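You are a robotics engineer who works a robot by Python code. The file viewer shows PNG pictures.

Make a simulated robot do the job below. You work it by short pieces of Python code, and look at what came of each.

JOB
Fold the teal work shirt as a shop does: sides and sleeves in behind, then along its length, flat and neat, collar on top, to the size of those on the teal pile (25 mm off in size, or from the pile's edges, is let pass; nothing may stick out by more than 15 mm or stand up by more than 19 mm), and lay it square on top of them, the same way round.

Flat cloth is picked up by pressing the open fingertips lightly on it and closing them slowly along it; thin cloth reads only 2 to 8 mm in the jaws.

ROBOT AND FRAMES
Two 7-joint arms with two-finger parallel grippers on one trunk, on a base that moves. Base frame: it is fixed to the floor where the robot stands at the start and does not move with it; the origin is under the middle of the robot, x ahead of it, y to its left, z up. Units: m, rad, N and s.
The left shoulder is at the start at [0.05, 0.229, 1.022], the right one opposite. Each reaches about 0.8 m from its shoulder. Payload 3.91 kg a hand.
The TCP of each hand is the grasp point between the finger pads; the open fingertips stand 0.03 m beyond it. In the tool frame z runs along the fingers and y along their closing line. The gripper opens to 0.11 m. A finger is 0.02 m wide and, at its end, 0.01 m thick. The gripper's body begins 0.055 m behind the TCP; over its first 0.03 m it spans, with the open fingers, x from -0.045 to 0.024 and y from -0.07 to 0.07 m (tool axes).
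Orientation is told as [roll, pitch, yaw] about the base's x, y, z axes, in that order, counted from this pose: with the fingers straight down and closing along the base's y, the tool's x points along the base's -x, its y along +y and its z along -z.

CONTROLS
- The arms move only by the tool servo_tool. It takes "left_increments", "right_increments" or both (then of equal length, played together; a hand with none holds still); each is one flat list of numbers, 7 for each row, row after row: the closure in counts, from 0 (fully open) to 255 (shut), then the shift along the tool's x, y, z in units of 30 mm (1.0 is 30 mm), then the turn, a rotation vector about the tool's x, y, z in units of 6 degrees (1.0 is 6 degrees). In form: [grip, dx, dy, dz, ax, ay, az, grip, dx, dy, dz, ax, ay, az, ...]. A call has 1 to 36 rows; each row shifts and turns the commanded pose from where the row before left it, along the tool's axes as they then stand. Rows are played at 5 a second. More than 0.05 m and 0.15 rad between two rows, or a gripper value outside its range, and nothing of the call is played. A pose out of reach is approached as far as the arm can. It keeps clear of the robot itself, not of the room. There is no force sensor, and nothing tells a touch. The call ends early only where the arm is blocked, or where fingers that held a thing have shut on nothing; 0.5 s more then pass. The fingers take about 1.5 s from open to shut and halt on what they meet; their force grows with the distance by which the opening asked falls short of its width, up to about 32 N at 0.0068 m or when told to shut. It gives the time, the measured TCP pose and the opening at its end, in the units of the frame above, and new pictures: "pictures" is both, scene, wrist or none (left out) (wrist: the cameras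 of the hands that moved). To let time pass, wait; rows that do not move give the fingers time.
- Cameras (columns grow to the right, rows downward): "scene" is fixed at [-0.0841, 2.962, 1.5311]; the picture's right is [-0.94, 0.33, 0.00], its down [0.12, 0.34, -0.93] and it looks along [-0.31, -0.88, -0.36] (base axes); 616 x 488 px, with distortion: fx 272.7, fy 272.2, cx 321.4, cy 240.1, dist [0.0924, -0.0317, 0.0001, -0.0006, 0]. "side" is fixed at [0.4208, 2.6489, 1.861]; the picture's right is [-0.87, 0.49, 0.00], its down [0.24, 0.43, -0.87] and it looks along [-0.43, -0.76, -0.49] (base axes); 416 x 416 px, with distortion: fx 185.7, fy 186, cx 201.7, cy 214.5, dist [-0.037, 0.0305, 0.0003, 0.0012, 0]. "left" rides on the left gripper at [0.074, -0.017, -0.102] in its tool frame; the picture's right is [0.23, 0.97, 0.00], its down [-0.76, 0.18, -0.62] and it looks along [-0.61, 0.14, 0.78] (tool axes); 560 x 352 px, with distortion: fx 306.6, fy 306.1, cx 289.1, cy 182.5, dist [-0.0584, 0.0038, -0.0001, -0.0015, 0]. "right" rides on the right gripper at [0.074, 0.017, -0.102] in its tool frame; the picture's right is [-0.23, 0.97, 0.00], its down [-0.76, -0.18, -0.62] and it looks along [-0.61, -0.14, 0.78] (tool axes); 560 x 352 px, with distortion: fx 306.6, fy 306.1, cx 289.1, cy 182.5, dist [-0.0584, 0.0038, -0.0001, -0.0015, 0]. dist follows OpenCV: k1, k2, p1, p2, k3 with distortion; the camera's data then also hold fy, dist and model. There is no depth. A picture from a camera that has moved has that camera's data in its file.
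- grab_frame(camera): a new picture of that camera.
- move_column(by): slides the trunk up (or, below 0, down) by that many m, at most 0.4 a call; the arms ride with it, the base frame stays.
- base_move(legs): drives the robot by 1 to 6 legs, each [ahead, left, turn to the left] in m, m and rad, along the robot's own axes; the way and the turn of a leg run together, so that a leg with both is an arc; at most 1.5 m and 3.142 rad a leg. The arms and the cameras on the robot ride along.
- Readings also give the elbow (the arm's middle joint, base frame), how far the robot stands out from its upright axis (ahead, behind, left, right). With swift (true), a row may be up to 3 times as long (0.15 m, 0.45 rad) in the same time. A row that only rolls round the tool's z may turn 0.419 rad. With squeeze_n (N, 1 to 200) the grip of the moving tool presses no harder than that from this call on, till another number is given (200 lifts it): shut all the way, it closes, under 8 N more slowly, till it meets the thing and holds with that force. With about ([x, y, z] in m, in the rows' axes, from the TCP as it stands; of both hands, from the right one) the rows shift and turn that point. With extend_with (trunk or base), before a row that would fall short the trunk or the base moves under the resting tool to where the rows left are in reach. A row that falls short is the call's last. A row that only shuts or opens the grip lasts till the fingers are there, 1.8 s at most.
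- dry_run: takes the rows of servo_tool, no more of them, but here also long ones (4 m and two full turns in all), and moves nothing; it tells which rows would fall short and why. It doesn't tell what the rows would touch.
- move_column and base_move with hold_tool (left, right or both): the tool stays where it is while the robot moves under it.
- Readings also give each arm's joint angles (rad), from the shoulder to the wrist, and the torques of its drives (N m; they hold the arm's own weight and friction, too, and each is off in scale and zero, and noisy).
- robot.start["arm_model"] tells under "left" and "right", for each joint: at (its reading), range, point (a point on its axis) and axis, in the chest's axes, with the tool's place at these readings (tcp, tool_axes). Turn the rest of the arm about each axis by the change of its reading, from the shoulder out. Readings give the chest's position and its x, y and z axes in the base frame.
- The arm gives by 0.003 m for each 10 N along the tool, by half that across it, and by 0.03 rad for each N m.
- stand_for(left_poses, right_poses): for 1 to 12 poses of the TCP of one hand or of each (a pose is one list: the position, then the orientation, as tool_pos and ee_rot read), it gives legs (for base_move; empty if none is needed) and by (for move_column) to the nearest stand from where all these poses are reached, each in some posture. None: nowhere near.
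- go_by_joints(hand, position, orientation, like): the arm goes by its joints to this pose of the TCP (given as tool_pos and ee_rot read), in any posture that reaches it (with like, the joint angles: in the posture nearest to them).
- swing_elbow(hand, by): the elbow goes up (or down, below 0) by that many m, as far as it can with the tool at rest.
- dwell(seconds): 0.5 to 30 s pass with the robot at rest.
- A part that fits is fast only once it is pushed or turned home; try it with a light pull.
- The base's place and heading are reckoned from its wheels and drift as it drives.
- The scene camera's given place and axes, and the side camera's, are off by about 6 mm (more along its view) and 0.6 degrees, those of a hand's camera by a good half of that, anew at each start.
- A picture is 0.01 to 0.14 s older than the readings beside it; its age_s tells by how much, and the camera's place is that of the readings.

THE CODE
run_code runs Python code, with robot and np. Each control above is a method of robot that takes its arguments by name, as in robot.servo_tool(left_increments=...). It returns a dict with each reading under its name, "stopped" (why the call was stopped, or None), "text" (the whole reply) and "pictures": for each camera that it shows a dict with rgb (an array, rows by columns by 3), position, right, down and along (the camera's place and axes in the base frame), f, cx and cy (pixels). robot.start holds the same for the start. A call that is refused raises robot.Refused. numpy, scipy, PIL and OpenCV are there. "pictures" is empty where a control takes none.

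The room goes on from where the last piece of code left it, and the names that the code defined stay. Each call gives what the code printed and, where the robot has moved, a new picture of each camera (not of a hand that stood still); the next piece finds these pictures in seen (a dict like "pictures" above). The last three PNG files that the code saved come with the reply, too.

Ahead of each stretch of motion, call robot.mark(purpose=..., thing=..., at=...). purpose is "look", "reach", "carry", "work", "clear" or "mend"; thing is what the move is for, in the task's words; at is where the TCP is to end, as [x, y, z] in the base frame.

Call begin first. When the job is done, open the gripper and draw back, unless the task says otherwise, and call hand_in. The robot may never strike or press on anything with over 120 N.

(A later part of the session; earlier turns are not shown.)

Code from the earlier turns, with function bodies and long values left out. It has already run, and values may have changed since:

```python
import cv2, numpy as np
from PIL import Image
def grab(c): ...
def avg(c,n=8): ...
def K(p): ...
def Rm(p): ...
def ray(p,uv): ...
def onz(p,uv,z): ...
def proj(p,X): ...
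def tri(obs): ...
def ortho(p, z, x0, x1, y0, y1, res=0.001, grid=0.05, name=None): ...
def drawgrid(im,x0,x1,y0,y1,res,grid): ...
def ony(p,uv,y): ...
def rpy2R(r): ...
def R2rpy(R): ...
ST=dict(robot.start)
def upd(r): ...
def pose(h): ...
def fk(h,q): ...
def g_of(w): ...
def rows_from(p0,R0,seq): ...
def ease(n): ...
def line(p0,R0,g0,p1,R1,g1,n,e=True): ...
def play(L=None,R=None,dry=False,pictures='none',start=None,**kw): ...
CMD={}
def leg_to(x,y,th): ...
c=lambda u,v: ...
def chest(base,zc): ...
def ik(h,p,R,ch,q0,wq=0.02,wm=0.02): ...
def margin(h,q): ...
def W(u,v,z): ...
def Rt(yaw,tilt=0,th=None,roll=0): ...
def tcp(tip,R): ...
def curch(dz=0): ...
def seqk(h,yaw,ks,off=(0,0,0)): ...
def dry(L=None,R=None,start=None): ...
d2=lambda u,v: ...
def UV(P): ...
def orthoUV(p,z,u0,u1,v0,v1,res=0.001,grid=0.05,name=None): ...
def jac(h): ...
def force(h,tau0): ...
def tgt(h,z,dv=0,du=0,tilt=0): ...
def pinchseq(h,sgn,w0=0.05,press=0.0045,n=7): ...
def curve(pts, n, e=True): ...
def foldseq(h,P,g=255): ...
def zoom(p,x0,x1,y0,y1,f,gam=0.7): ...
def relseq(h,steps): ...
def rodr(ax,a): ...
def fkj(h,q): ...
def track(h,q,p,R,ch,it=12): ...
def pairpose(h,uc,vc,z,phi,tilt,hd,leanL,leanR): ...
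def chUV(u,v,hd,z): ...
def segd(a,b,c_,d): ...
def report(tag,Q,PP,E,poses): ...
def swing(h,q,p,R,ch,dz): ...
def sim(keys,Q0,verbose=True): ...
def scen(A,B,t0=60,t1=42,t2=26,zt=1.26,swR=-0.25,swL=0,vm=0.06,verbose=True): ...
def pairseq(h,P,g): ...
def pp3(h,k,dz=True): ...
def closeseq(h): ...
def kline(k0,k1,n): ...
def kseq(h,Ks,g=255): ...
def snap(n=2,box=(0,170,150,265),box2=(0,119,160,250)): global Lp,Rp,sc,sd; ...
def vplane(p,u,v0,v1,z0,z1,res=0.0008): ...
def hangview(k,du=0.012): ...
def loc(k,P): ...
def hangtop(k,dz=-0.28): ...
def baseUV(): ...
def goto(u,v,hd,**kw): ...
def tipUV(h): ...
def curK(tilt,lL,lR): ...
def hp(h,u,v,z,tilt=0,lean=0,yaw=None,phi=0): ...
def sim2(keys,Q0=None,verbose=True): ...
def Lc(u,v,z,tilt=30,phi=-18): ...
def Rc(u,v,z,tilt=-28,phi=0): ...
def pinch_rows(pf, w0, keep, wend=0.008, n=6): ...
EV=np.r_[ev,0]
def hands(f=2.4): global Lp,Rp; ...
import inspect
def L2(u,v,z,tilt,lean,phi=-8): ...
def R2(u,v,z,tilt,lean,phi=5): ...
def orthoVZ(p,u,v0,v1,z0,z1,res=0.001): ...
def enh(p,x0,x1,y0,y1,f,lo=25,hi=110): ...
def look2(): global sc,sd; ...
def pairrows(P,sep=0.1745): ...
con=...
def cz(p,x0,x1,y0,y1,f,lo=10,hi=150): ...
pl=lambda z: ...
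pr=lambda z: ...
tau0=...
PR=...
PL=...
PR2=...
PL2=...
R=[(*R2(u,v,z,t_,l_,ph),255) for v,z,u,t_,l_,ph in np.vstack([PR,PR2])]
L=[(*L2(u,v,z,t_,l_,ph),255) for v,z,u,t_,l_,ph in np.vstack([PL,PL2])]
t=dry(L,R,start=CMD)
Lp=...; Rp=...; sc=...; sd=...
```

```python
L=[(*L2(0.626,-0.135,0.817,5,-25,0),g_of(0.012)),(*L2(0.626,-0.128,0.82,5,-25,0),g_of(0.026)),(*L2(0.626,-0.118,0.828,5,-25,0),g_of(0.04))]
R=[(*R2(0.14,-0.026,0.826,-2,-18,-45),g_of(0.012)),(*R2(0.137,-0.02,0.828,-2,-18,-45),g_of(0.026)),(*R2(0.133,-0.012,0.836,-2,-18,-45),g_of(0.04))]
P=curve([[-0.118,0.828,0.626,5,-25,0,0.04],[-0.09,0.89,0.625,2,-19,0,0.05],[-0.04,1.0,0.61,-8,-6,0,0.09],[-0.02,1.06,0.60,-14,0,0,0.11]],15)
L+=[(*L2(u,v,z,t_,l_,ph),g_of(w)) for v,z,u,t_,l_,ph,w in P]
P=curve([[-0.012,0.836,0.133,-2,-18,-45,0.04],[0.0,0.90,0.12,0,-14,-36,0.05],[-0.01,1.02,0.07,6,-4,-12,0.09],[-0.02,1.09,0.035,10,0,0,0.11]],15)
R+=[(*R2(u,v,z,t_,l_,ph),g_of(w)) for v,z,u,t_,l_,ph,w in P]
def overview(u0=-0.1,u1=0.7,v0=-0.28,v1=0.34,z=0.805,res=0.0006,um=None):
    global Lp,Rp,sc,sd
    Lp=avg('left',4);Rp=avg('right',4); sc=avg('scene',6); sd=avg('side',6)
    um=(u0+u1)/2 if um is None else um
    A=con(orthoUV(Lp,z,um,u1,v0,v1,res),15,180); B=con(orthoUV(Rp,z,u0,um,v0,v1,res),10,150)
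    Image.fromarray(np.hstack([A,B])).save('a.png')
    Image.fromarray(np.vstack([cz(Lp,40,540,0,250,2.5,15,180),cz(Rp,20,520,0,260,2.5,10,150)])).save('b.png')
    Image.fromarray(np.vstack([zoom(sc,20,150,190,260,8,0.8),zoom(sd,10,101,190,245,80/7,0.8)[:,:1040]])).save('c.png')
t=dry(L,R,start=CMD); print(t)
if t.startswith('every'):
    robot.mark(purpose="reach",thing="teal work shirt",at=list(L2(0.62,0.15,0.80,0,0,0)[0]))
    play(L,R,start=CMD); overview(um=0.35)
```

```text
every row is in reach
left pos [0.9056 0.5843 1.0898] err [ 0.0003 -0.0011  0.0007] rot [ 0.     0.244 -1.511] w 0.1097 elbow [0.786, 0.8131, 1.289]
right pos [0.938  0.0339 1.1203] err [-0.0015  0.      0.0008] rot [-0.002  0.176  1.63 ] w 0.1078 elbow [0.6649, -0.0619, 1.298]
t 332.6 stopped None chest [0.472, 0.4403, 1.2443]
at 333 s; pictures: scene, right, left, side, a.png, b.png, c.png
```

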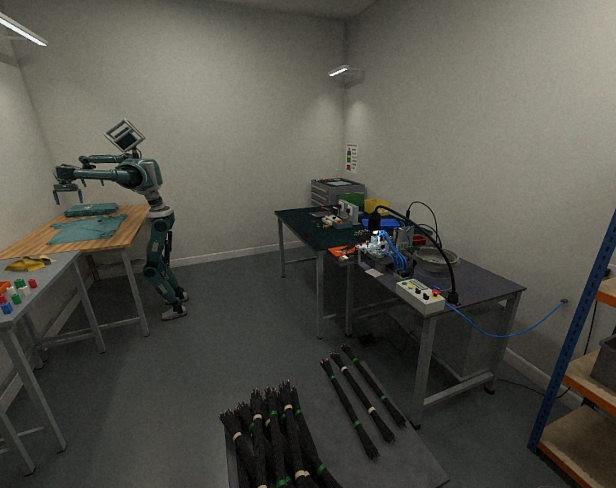

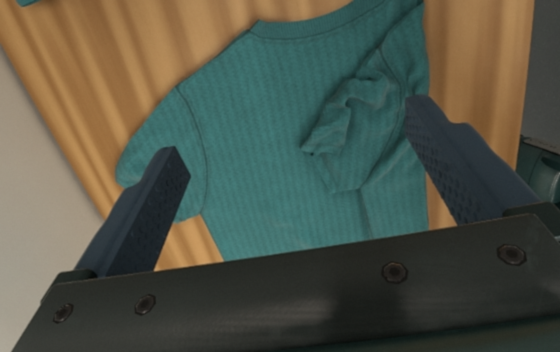

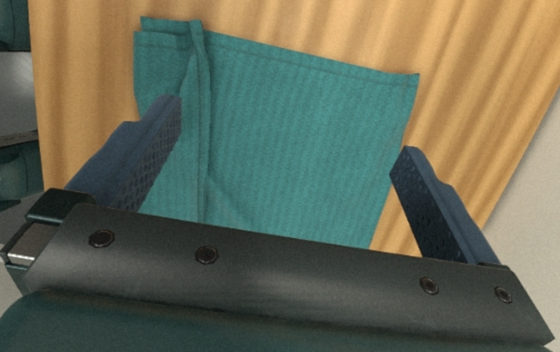

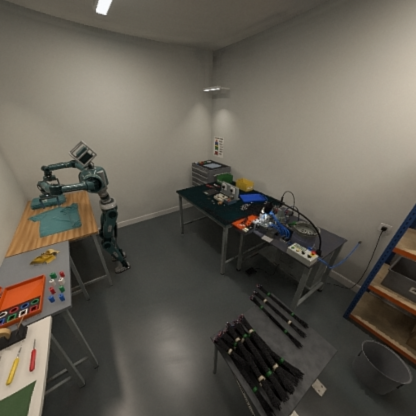

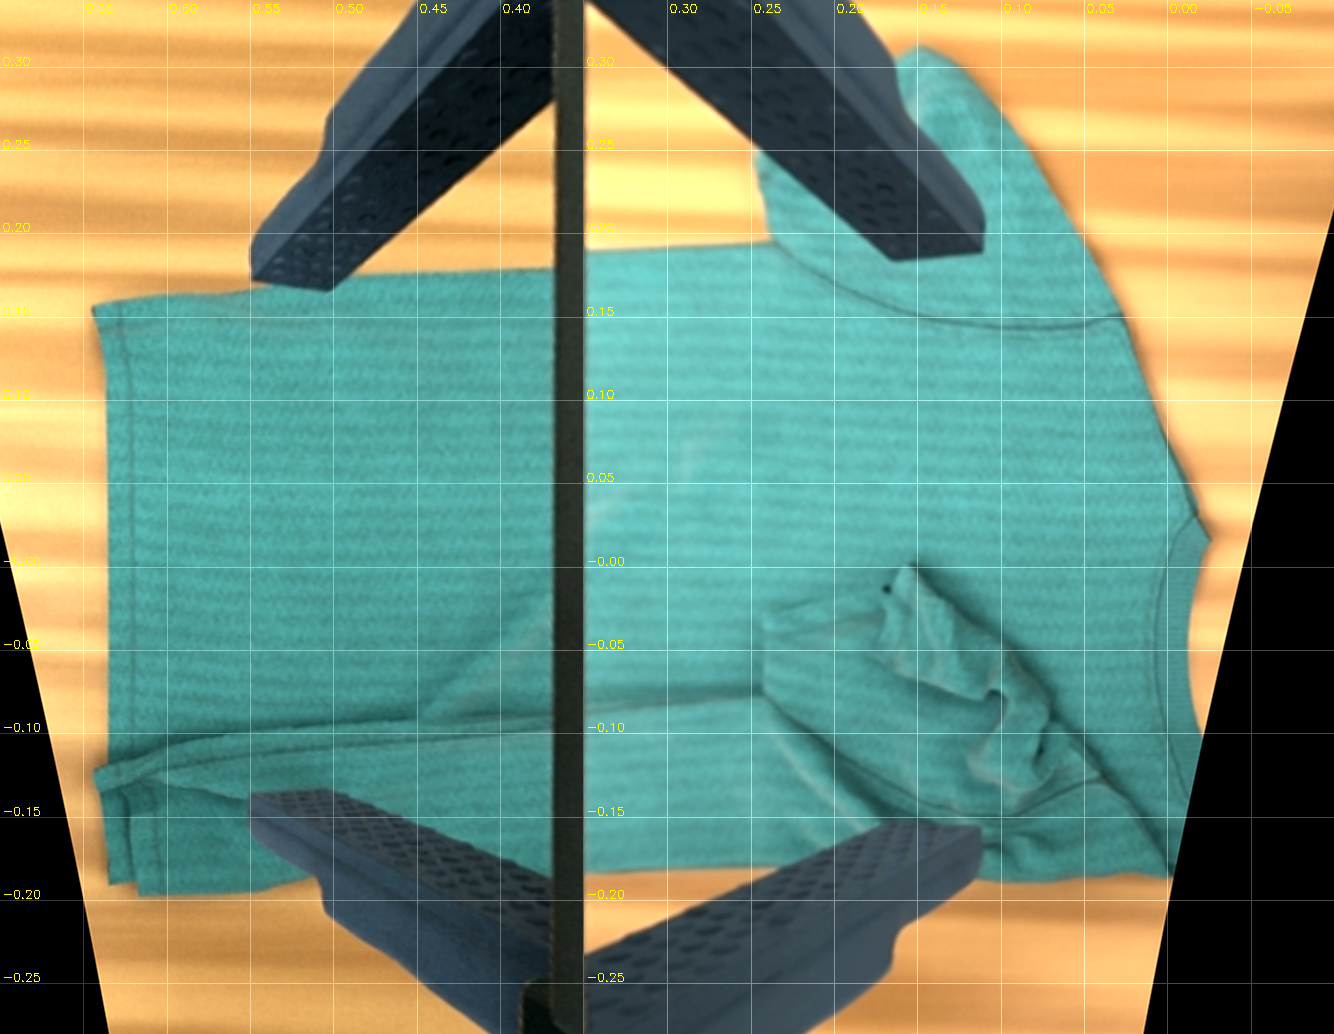

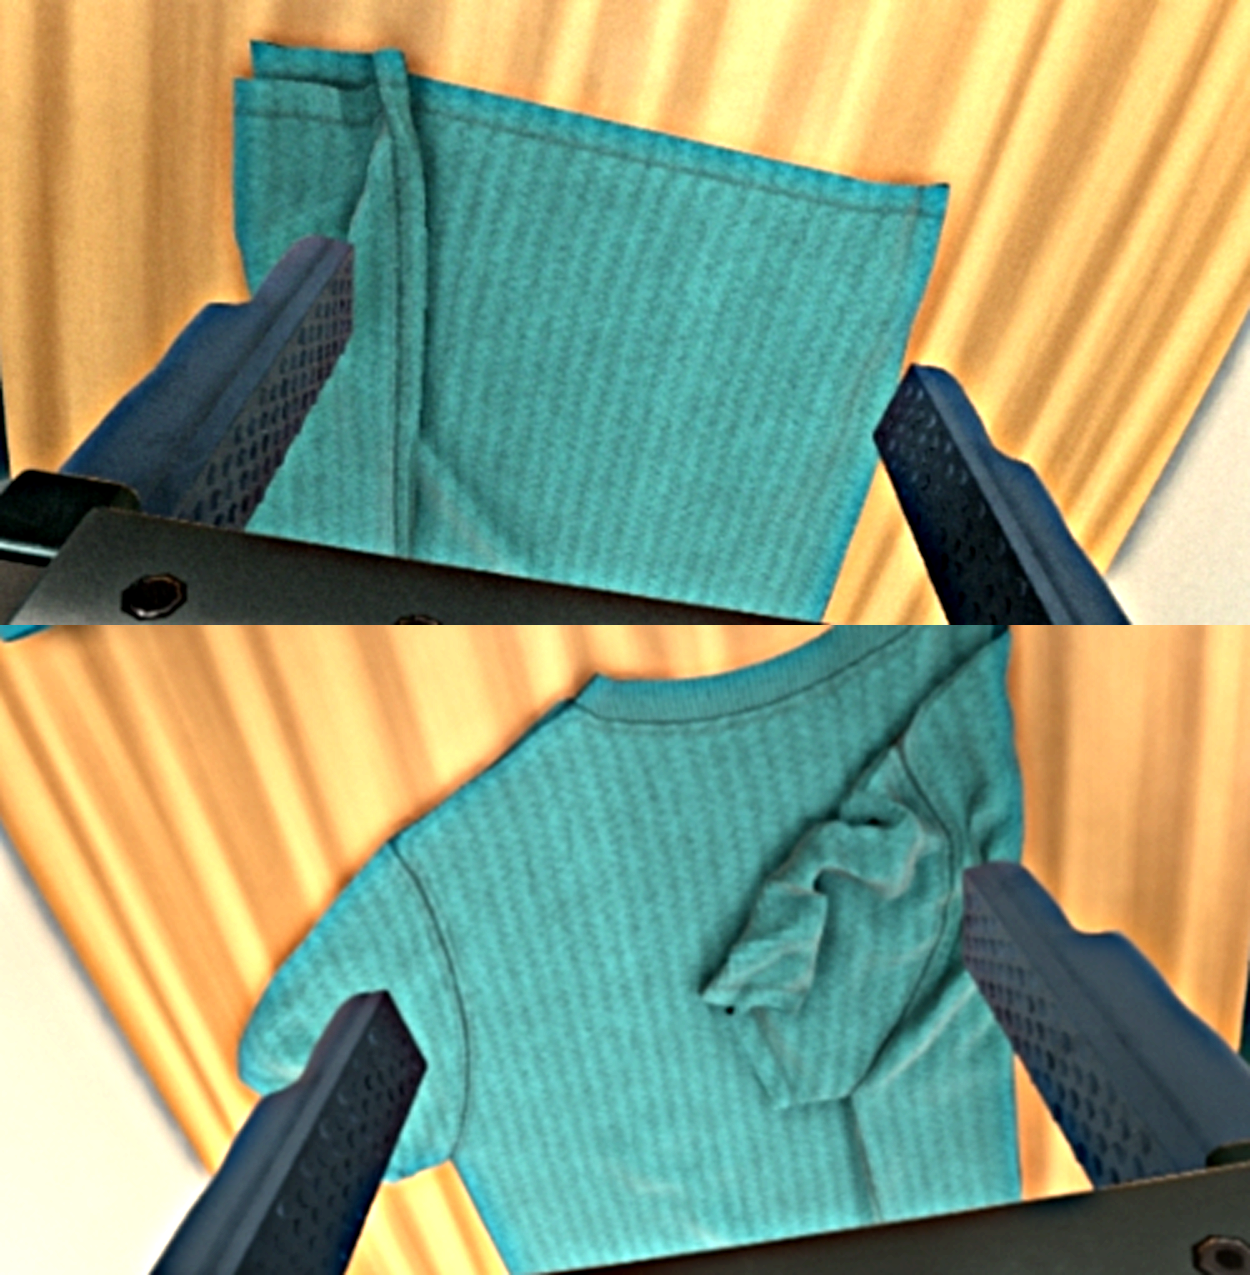

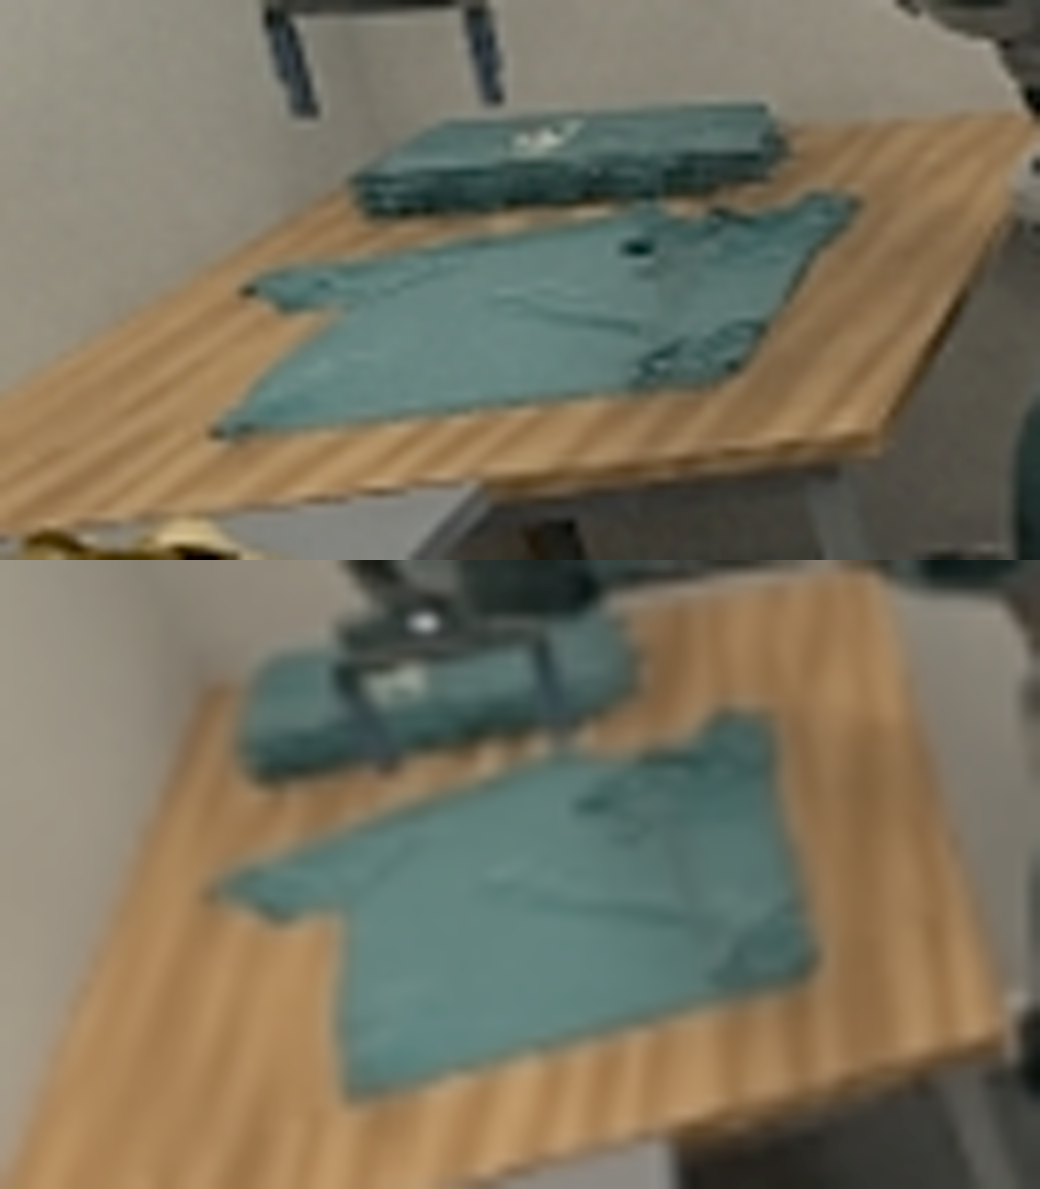

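```python
Lp5,Rp5=Lp,Rp
Lp=avg('left',12); Rp=avg('right',12)
def hp_img(p,z,u0,u1,v0,v1,res):
    im=orthoUV(p,z,u0,u1,v0,v1,res,0).astype(np.float32)[...,1]
    a=cv2.GaussianBlur(im,(0,0),sigmaX=0.004/res,sigmaY=0.0007/res); b=cv2.GaussianBlur(im,(0,0),0.012/res)
    g=np.clip(128+ (a-b)/b*1600,0,255).astype(np.uint8)
    return drawgrid(np.dstack([g]*3).copy(),v0,v1,u0,u1,res,0.05)
Image.fromarray(np.hstack([hp_img(Lp,0.803,0.36,0.67,-0.22,0.22,0.0005),hp_img(Rp,0.803,-0.04,0.36,-0.22,0.22,0.0005)])).save('a.png')
Image.fromarray(cz(Lp,330,450,50,200,8,15,180)).save('b.png')
Image.fromarray(cz(Rp,280,440,20,220,6,10,130)).save('c.png')
```

```text
at 333 s; pictures: a.png, b.png, c.png
```

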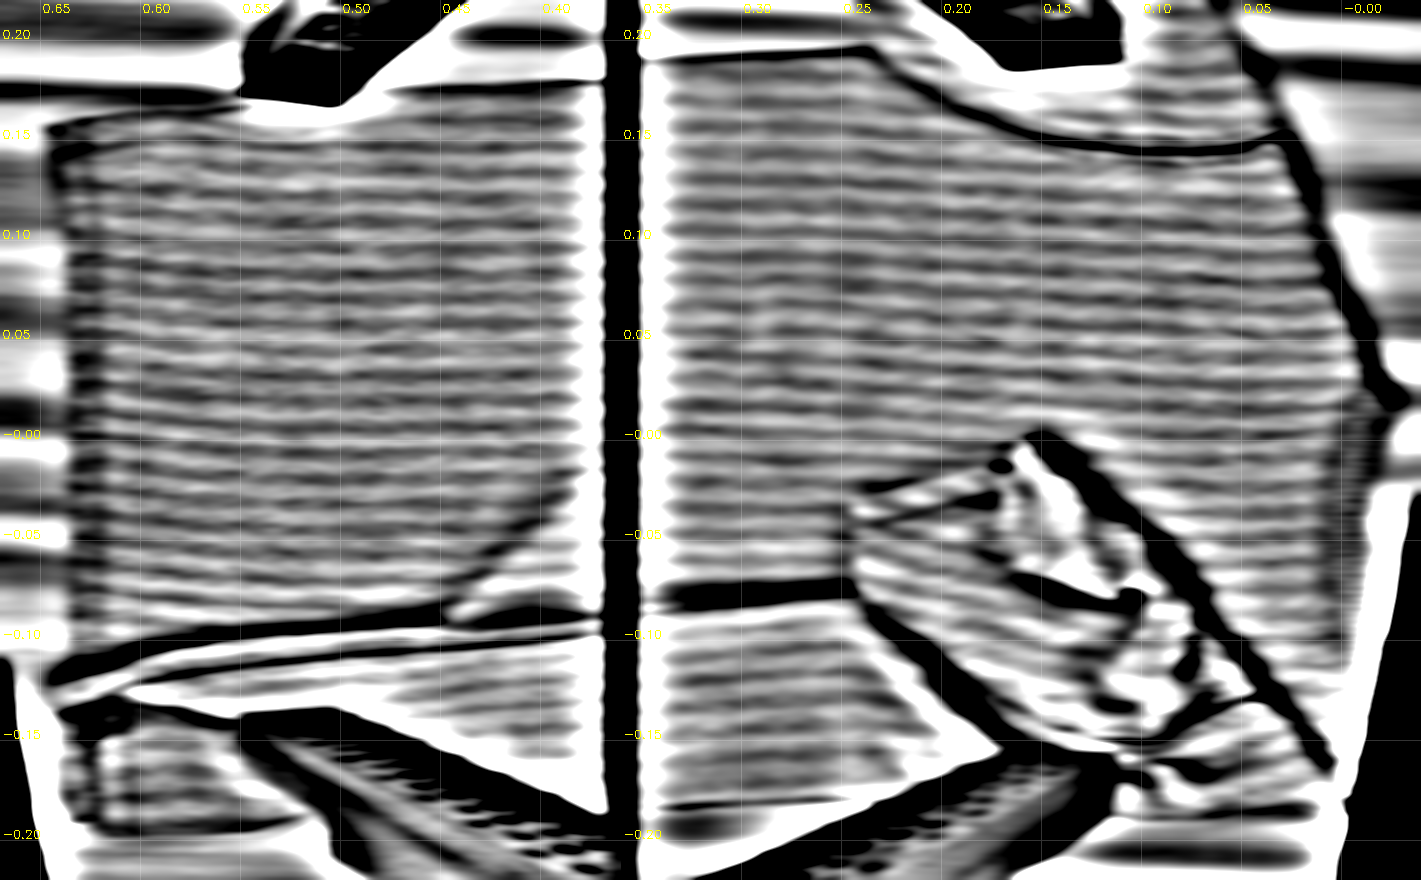

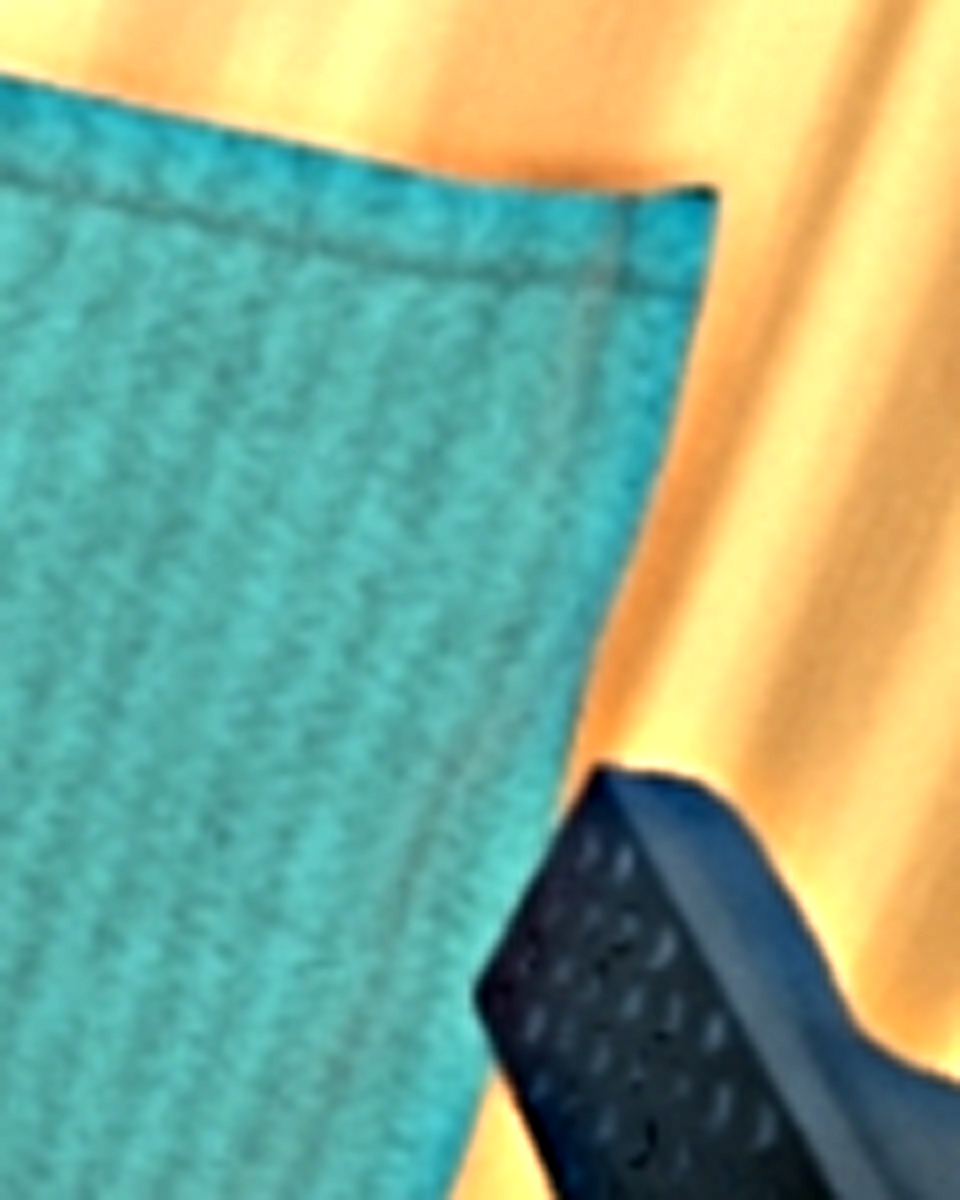

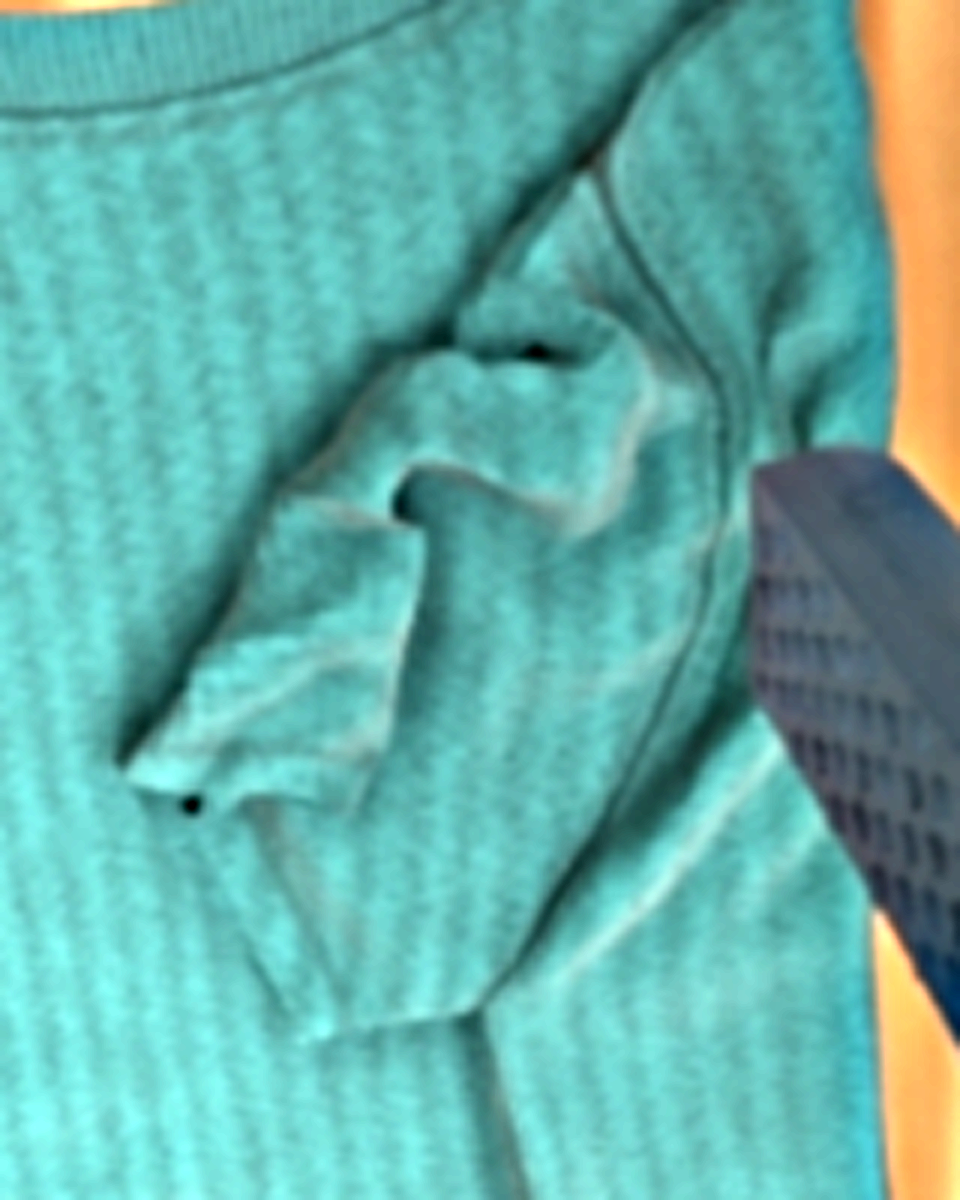

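```python
R=line(*CMD['right'],g_of(0.11),*R2(0.135,-0.04,0.885,0,0,-15),g_of(0.07),9)
t=dry(None,R,start=CMD); print(t)
if t.startswith('every'):
    robot.mark(purpose="mend",thing="teal work shirt",at=list(R2(0.17,-0.05,0.81,0,0,-15)[0]))
    play(None,R,start=CMD)
    Rp=avg('right',6); Rp6=Rp
    Image.fromarray(cz(Rp,100,520,0,250,3,10,130)).save('a.png')
    Image.fromarray(np.hstack([con(orthoUV(p,0.812,0.02,0.28,-0.2,0.06,0.0004,0.02),10,130) for p in (Rp,Rp5)])).save('b.png')
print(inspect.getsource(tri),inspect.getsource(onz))
```

```text
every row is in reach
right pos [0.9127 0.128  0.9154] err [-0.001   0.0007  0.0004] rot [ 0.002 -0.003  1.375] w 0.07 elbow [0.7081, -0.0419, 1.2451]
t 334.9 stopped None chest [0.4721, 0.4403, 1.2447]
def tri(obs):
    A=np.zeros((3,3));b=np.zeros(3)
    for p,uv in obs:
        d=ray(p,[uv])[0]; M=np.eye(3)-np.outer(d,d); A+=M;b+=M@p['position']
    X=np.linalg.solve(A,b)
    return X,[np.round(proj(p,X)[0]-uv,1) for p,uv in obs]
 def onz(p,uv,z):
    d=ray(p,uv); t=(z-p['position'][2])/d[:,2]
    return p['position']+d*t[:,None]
at 335 s; pictures: scene, right, side, a.png, b.png
```

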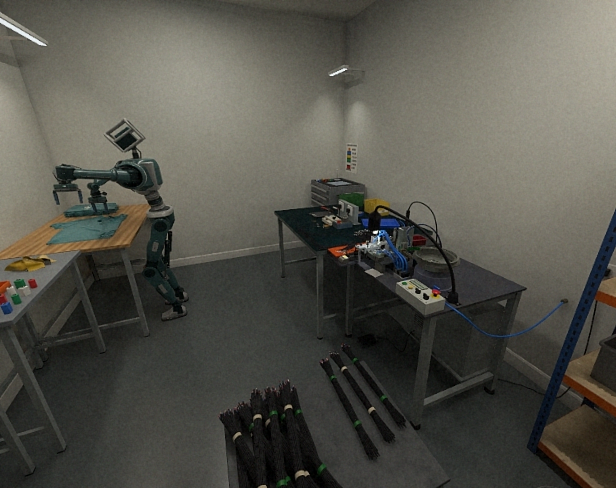

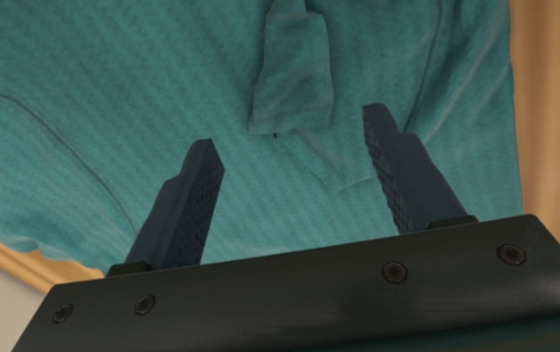

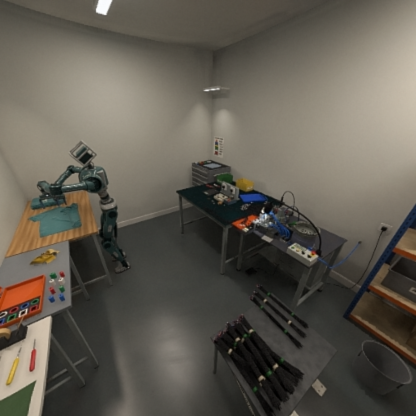

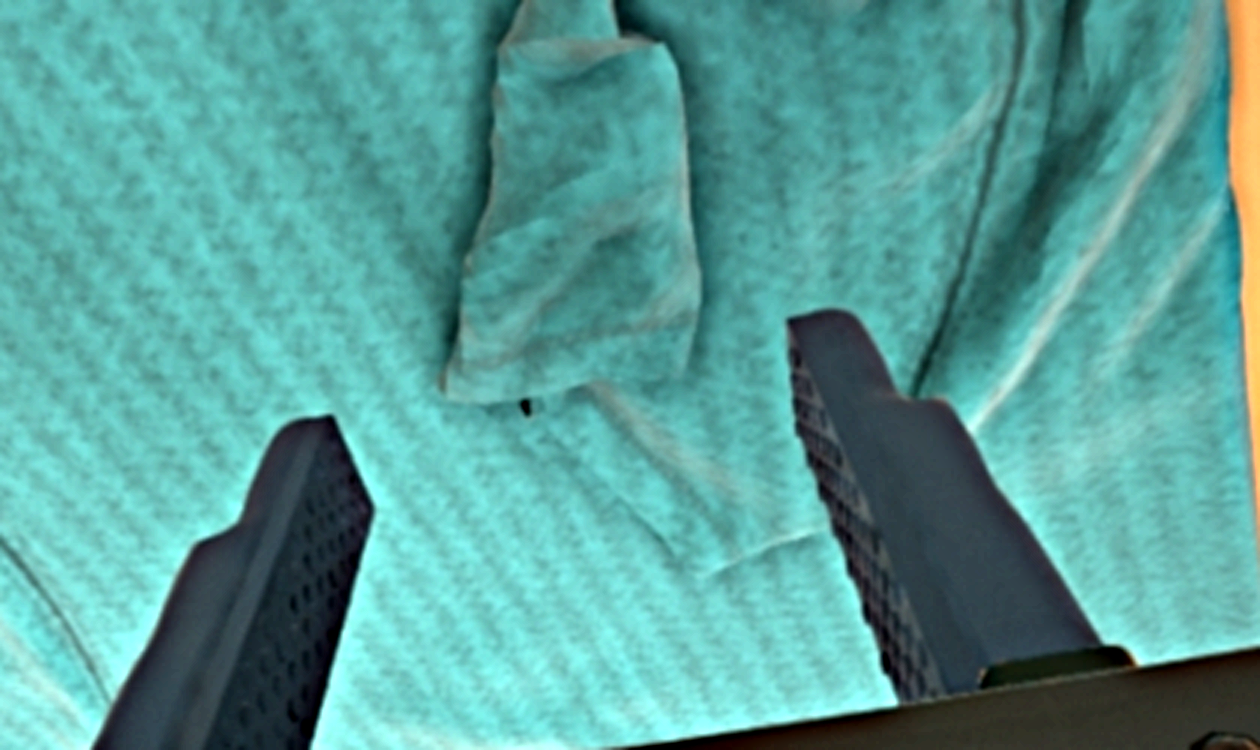

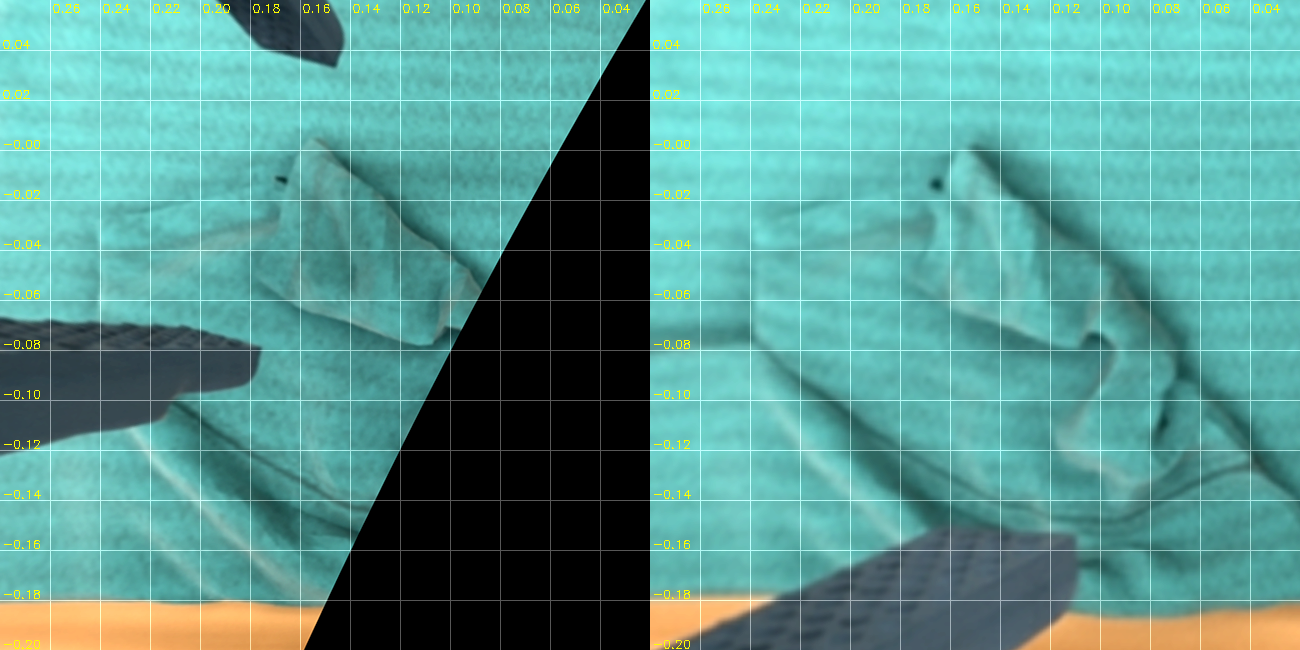

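```python
pr=lambda z: R2(0.153,-0.053,z,0,-2.5,-21)
play(None,line(*CMD['right'],g_of(0.07),*pr(0.815),g_of(0.036),5),start=CMD)
tau0['right']=np.array(ST['right_joint torques'])
play(None,line(*CMD['right'],g_of(0.036),*pr(0.8083),g_of(0.036),2),start=CMD)
print(force('right',tau0['right']),tipUV('right'))
Rp=avg('right',4); Image.fromarray(cz(Rp,100,520,0,250,3,10,130)).save('a.png')
```

```text
right pos [0.9007 0.1443 0.8456] err [-0.0002  0.0003  0.0006] rot [0.044 0.    1.262] w 0.0359 elbow [0.7317, -0.0221, 1.2158]
t 336.4 stopped None chest [0.4722, 0.4404, 1.244]
right pos [0.9001 0.1441 0.8394] err [-0.0008  0.0001  0.0011] rot [0.044 0.    1.262] w 0.0358 elbow [0.7329, -0.02, 1.2131]
t 337.1 stopped None chest [0.4721, 0.4403, 1.2441]
[-0.5814  0.4225  1.079 ] [ 0.1531 -0.0538  0.8094]
at 337 s; pictures: scene, right, side, a.png
```

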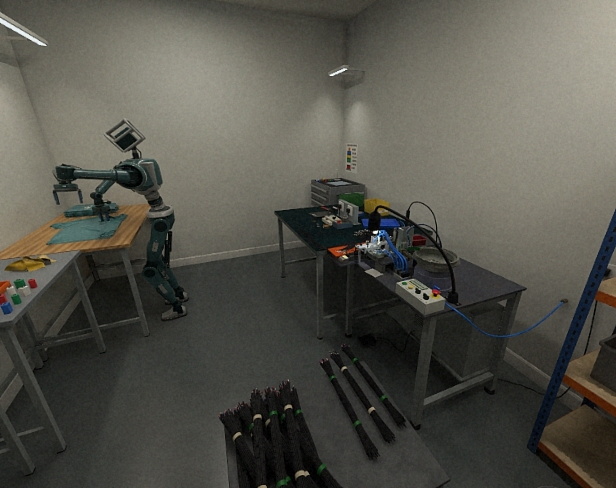

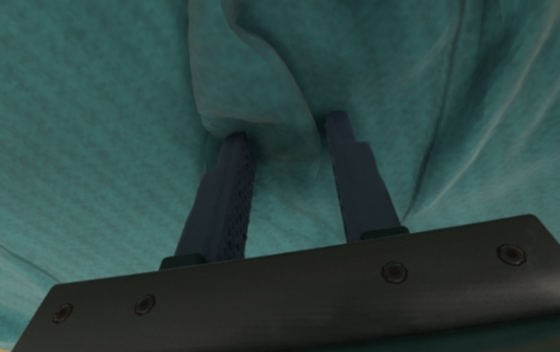

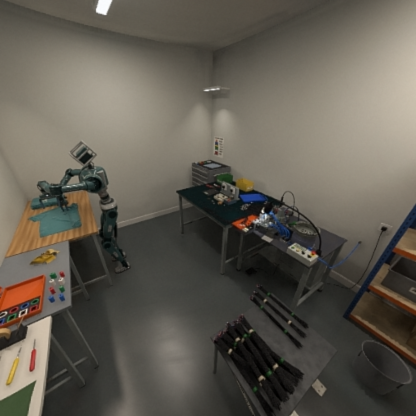

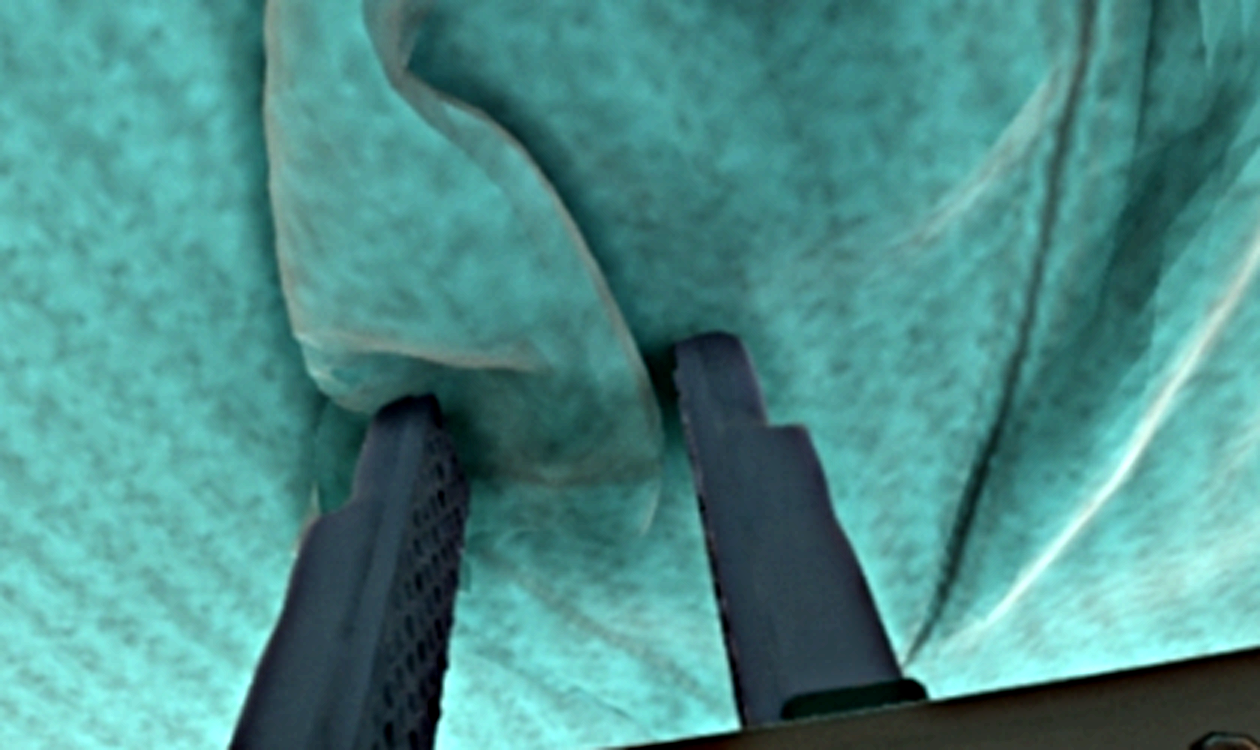

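```python
R=pinch_rows(pr(0.808),0.036,EV,n=5)
play(None,R,start=CMD)
b=UV(CMD['right'][0])[0]; print(b)
if ST['right_grip_width']>0.0012:
    P=curve([[b[1],0.808,b[0],0,-2.5,-21],[-0.032,0.845,0.143,0,-6,-32],[-0.005,0.865,0.135,0,-12,-48],[0.022,0.835,0.13,0,-18,-58]],11)
    R=[(*R2(u,v,z,t_,l_,ph),255) for v,z,u,t_,l_,ph in P]
    t=dry(None,R,start=CMD); print(t)
    if t.startswith('every'): play(None,R,start=CMD)
Rp=avg('right',4); Image.fromarray(cz(Rp,60,560,0,260,2.6,10,130)).save('a.png')
sc=avg('scene',6); sd=avg('side',6)
Image.fromarray(np.vstack([zoom(sc,20,150,190,260,8,0.8),zoom(sd,10,101,190,245,80/7,0.8)[:,:1040]])).save('c.png')
```

```text
right pos [0.9149 0.1392 0.8386] err [-0.0012 -0.      0.0013] rot [0.042 0.    1.264] w 0.0032 elbow [0.7379, -0.016, 1.2112]
t 339.0 stopped None chest [0.472, 0.4403, 1.2441]
[ 0.1468 -0.0369  0.8373]
every row is in reach
right pos [0.9805 0.1185 0.8641] err [-0.0008 -0.0001  0.0006] rot [ 0.314 -0.001  0.619] w 0.0032 elbow [0.7601, 0.0098, 1.1932]
t 341.6 stopped None chest [0.4722, 0.4401, 1.2471]
at 342 s; pictures: scene, right, side, a.png, c.png
```

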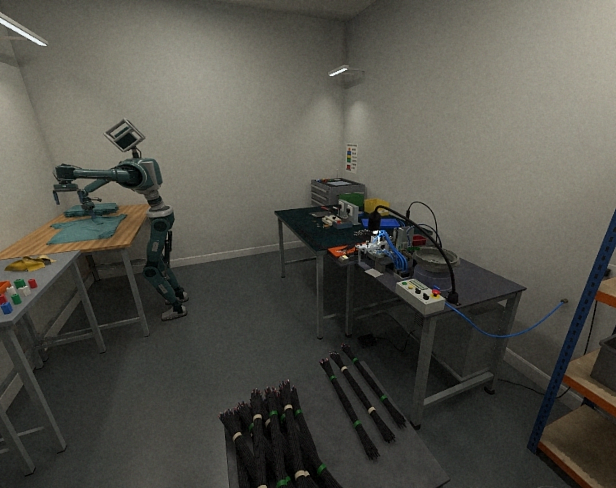

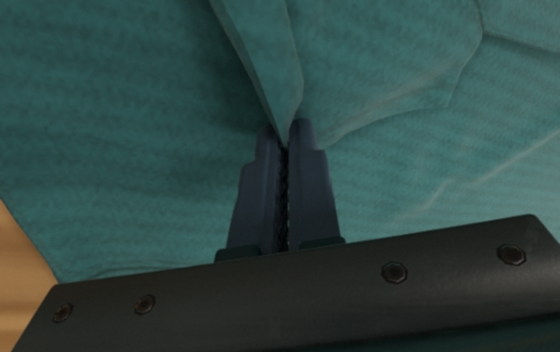

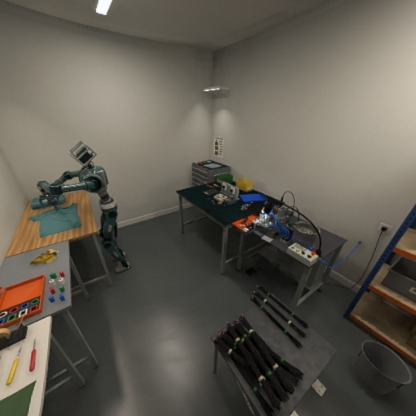

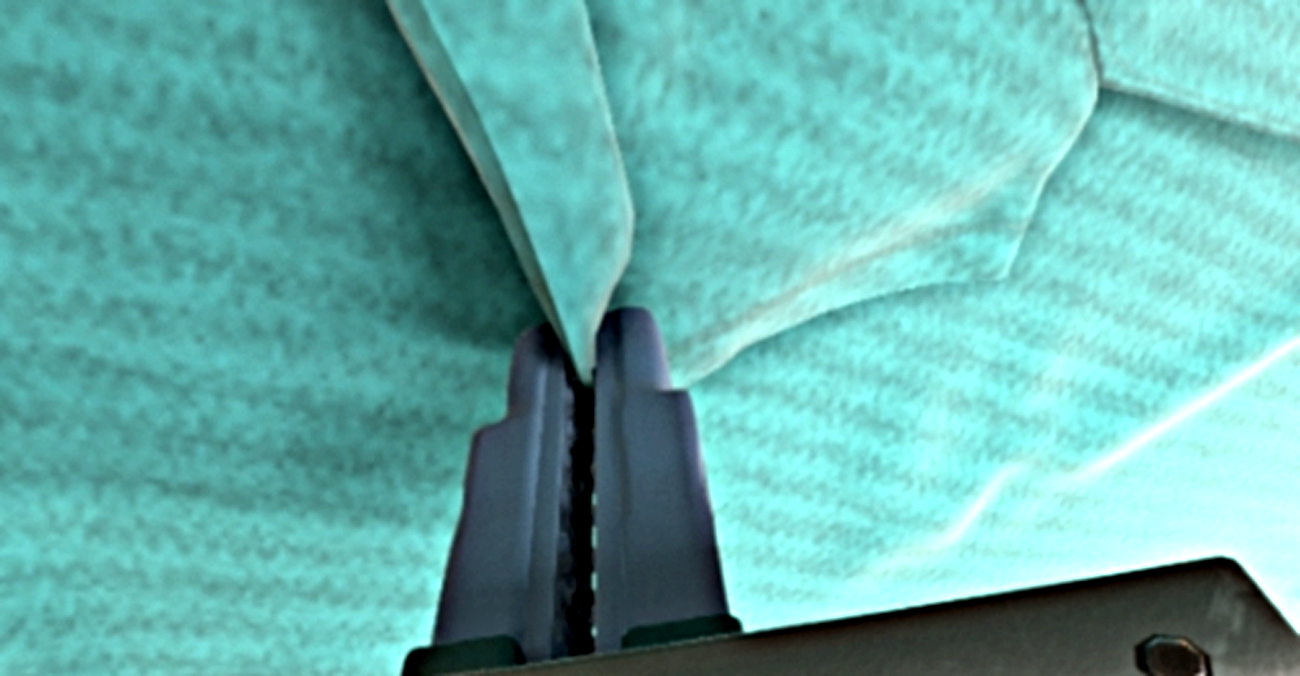

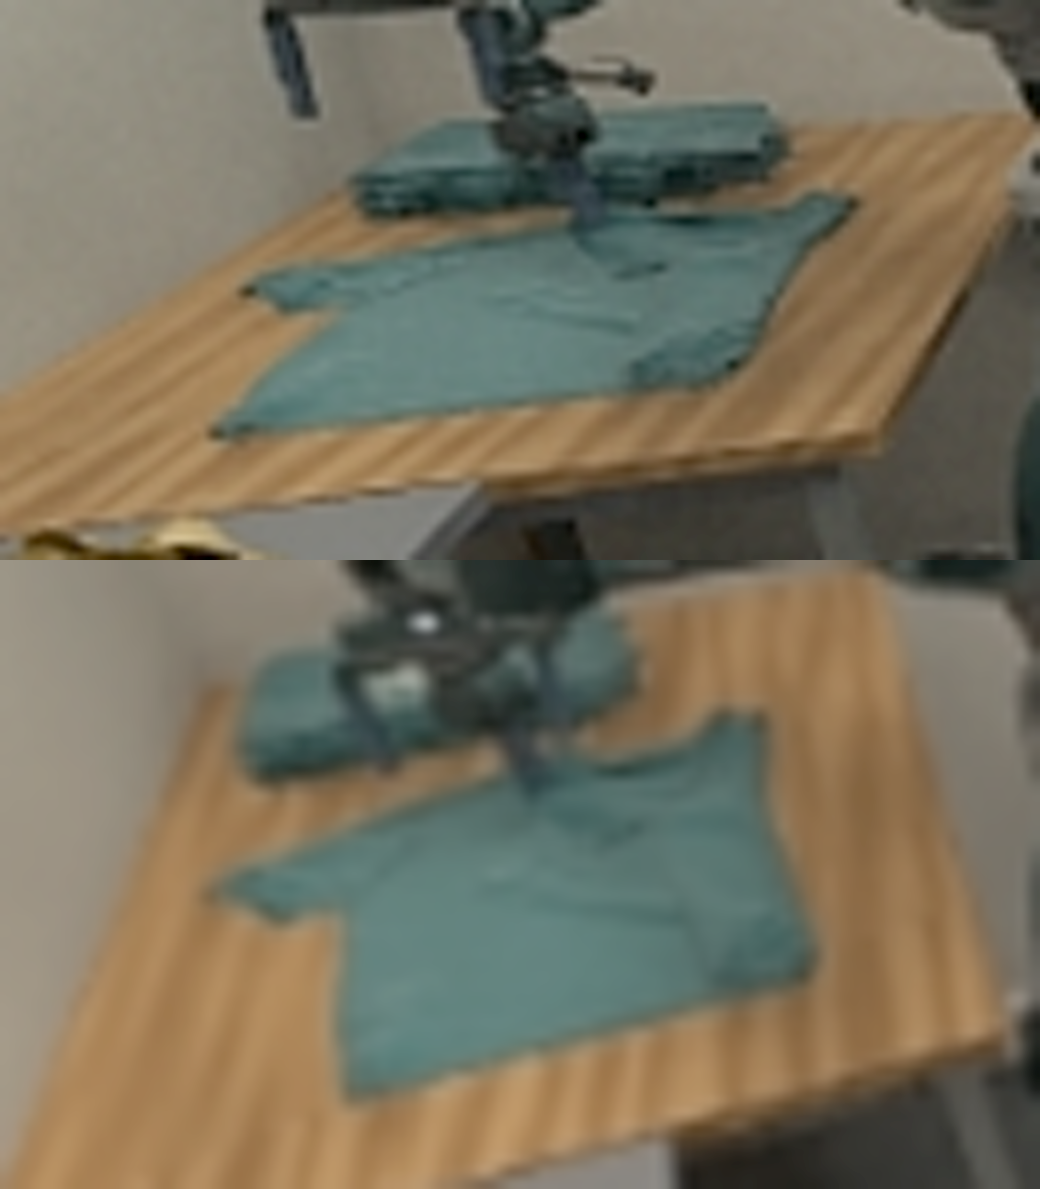

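```python
print(UV(onz(Rp,[(483,34),(446,106)],0.807)))
A=orthoUV(sc,0.802,-0.2,0.75,-0.28,0.1,0.001); B=orthoUV(sd,0.802,-0.2,0.75,-0.28,0.1,0.001)
Image.fromarray(np.vstack([A,B])).save('c.png')
Lp=avg('left',3)
Image.fromarray(np.hstack([con(orthoUV(Lp,0.805,0.35,0.68,-0.25,0.2,0.0006)),con(orthoUV(Rp,0.807,0.0,0.45,-0.25,0.2,0.0006),10,130)])).save('b.png')
```

```text
[[ 0.2478 -0.058   0.807 ]
 [ 0.2488 -0.0097  0.807 ]]
at 342 s; pictures: c.png, b.png
```

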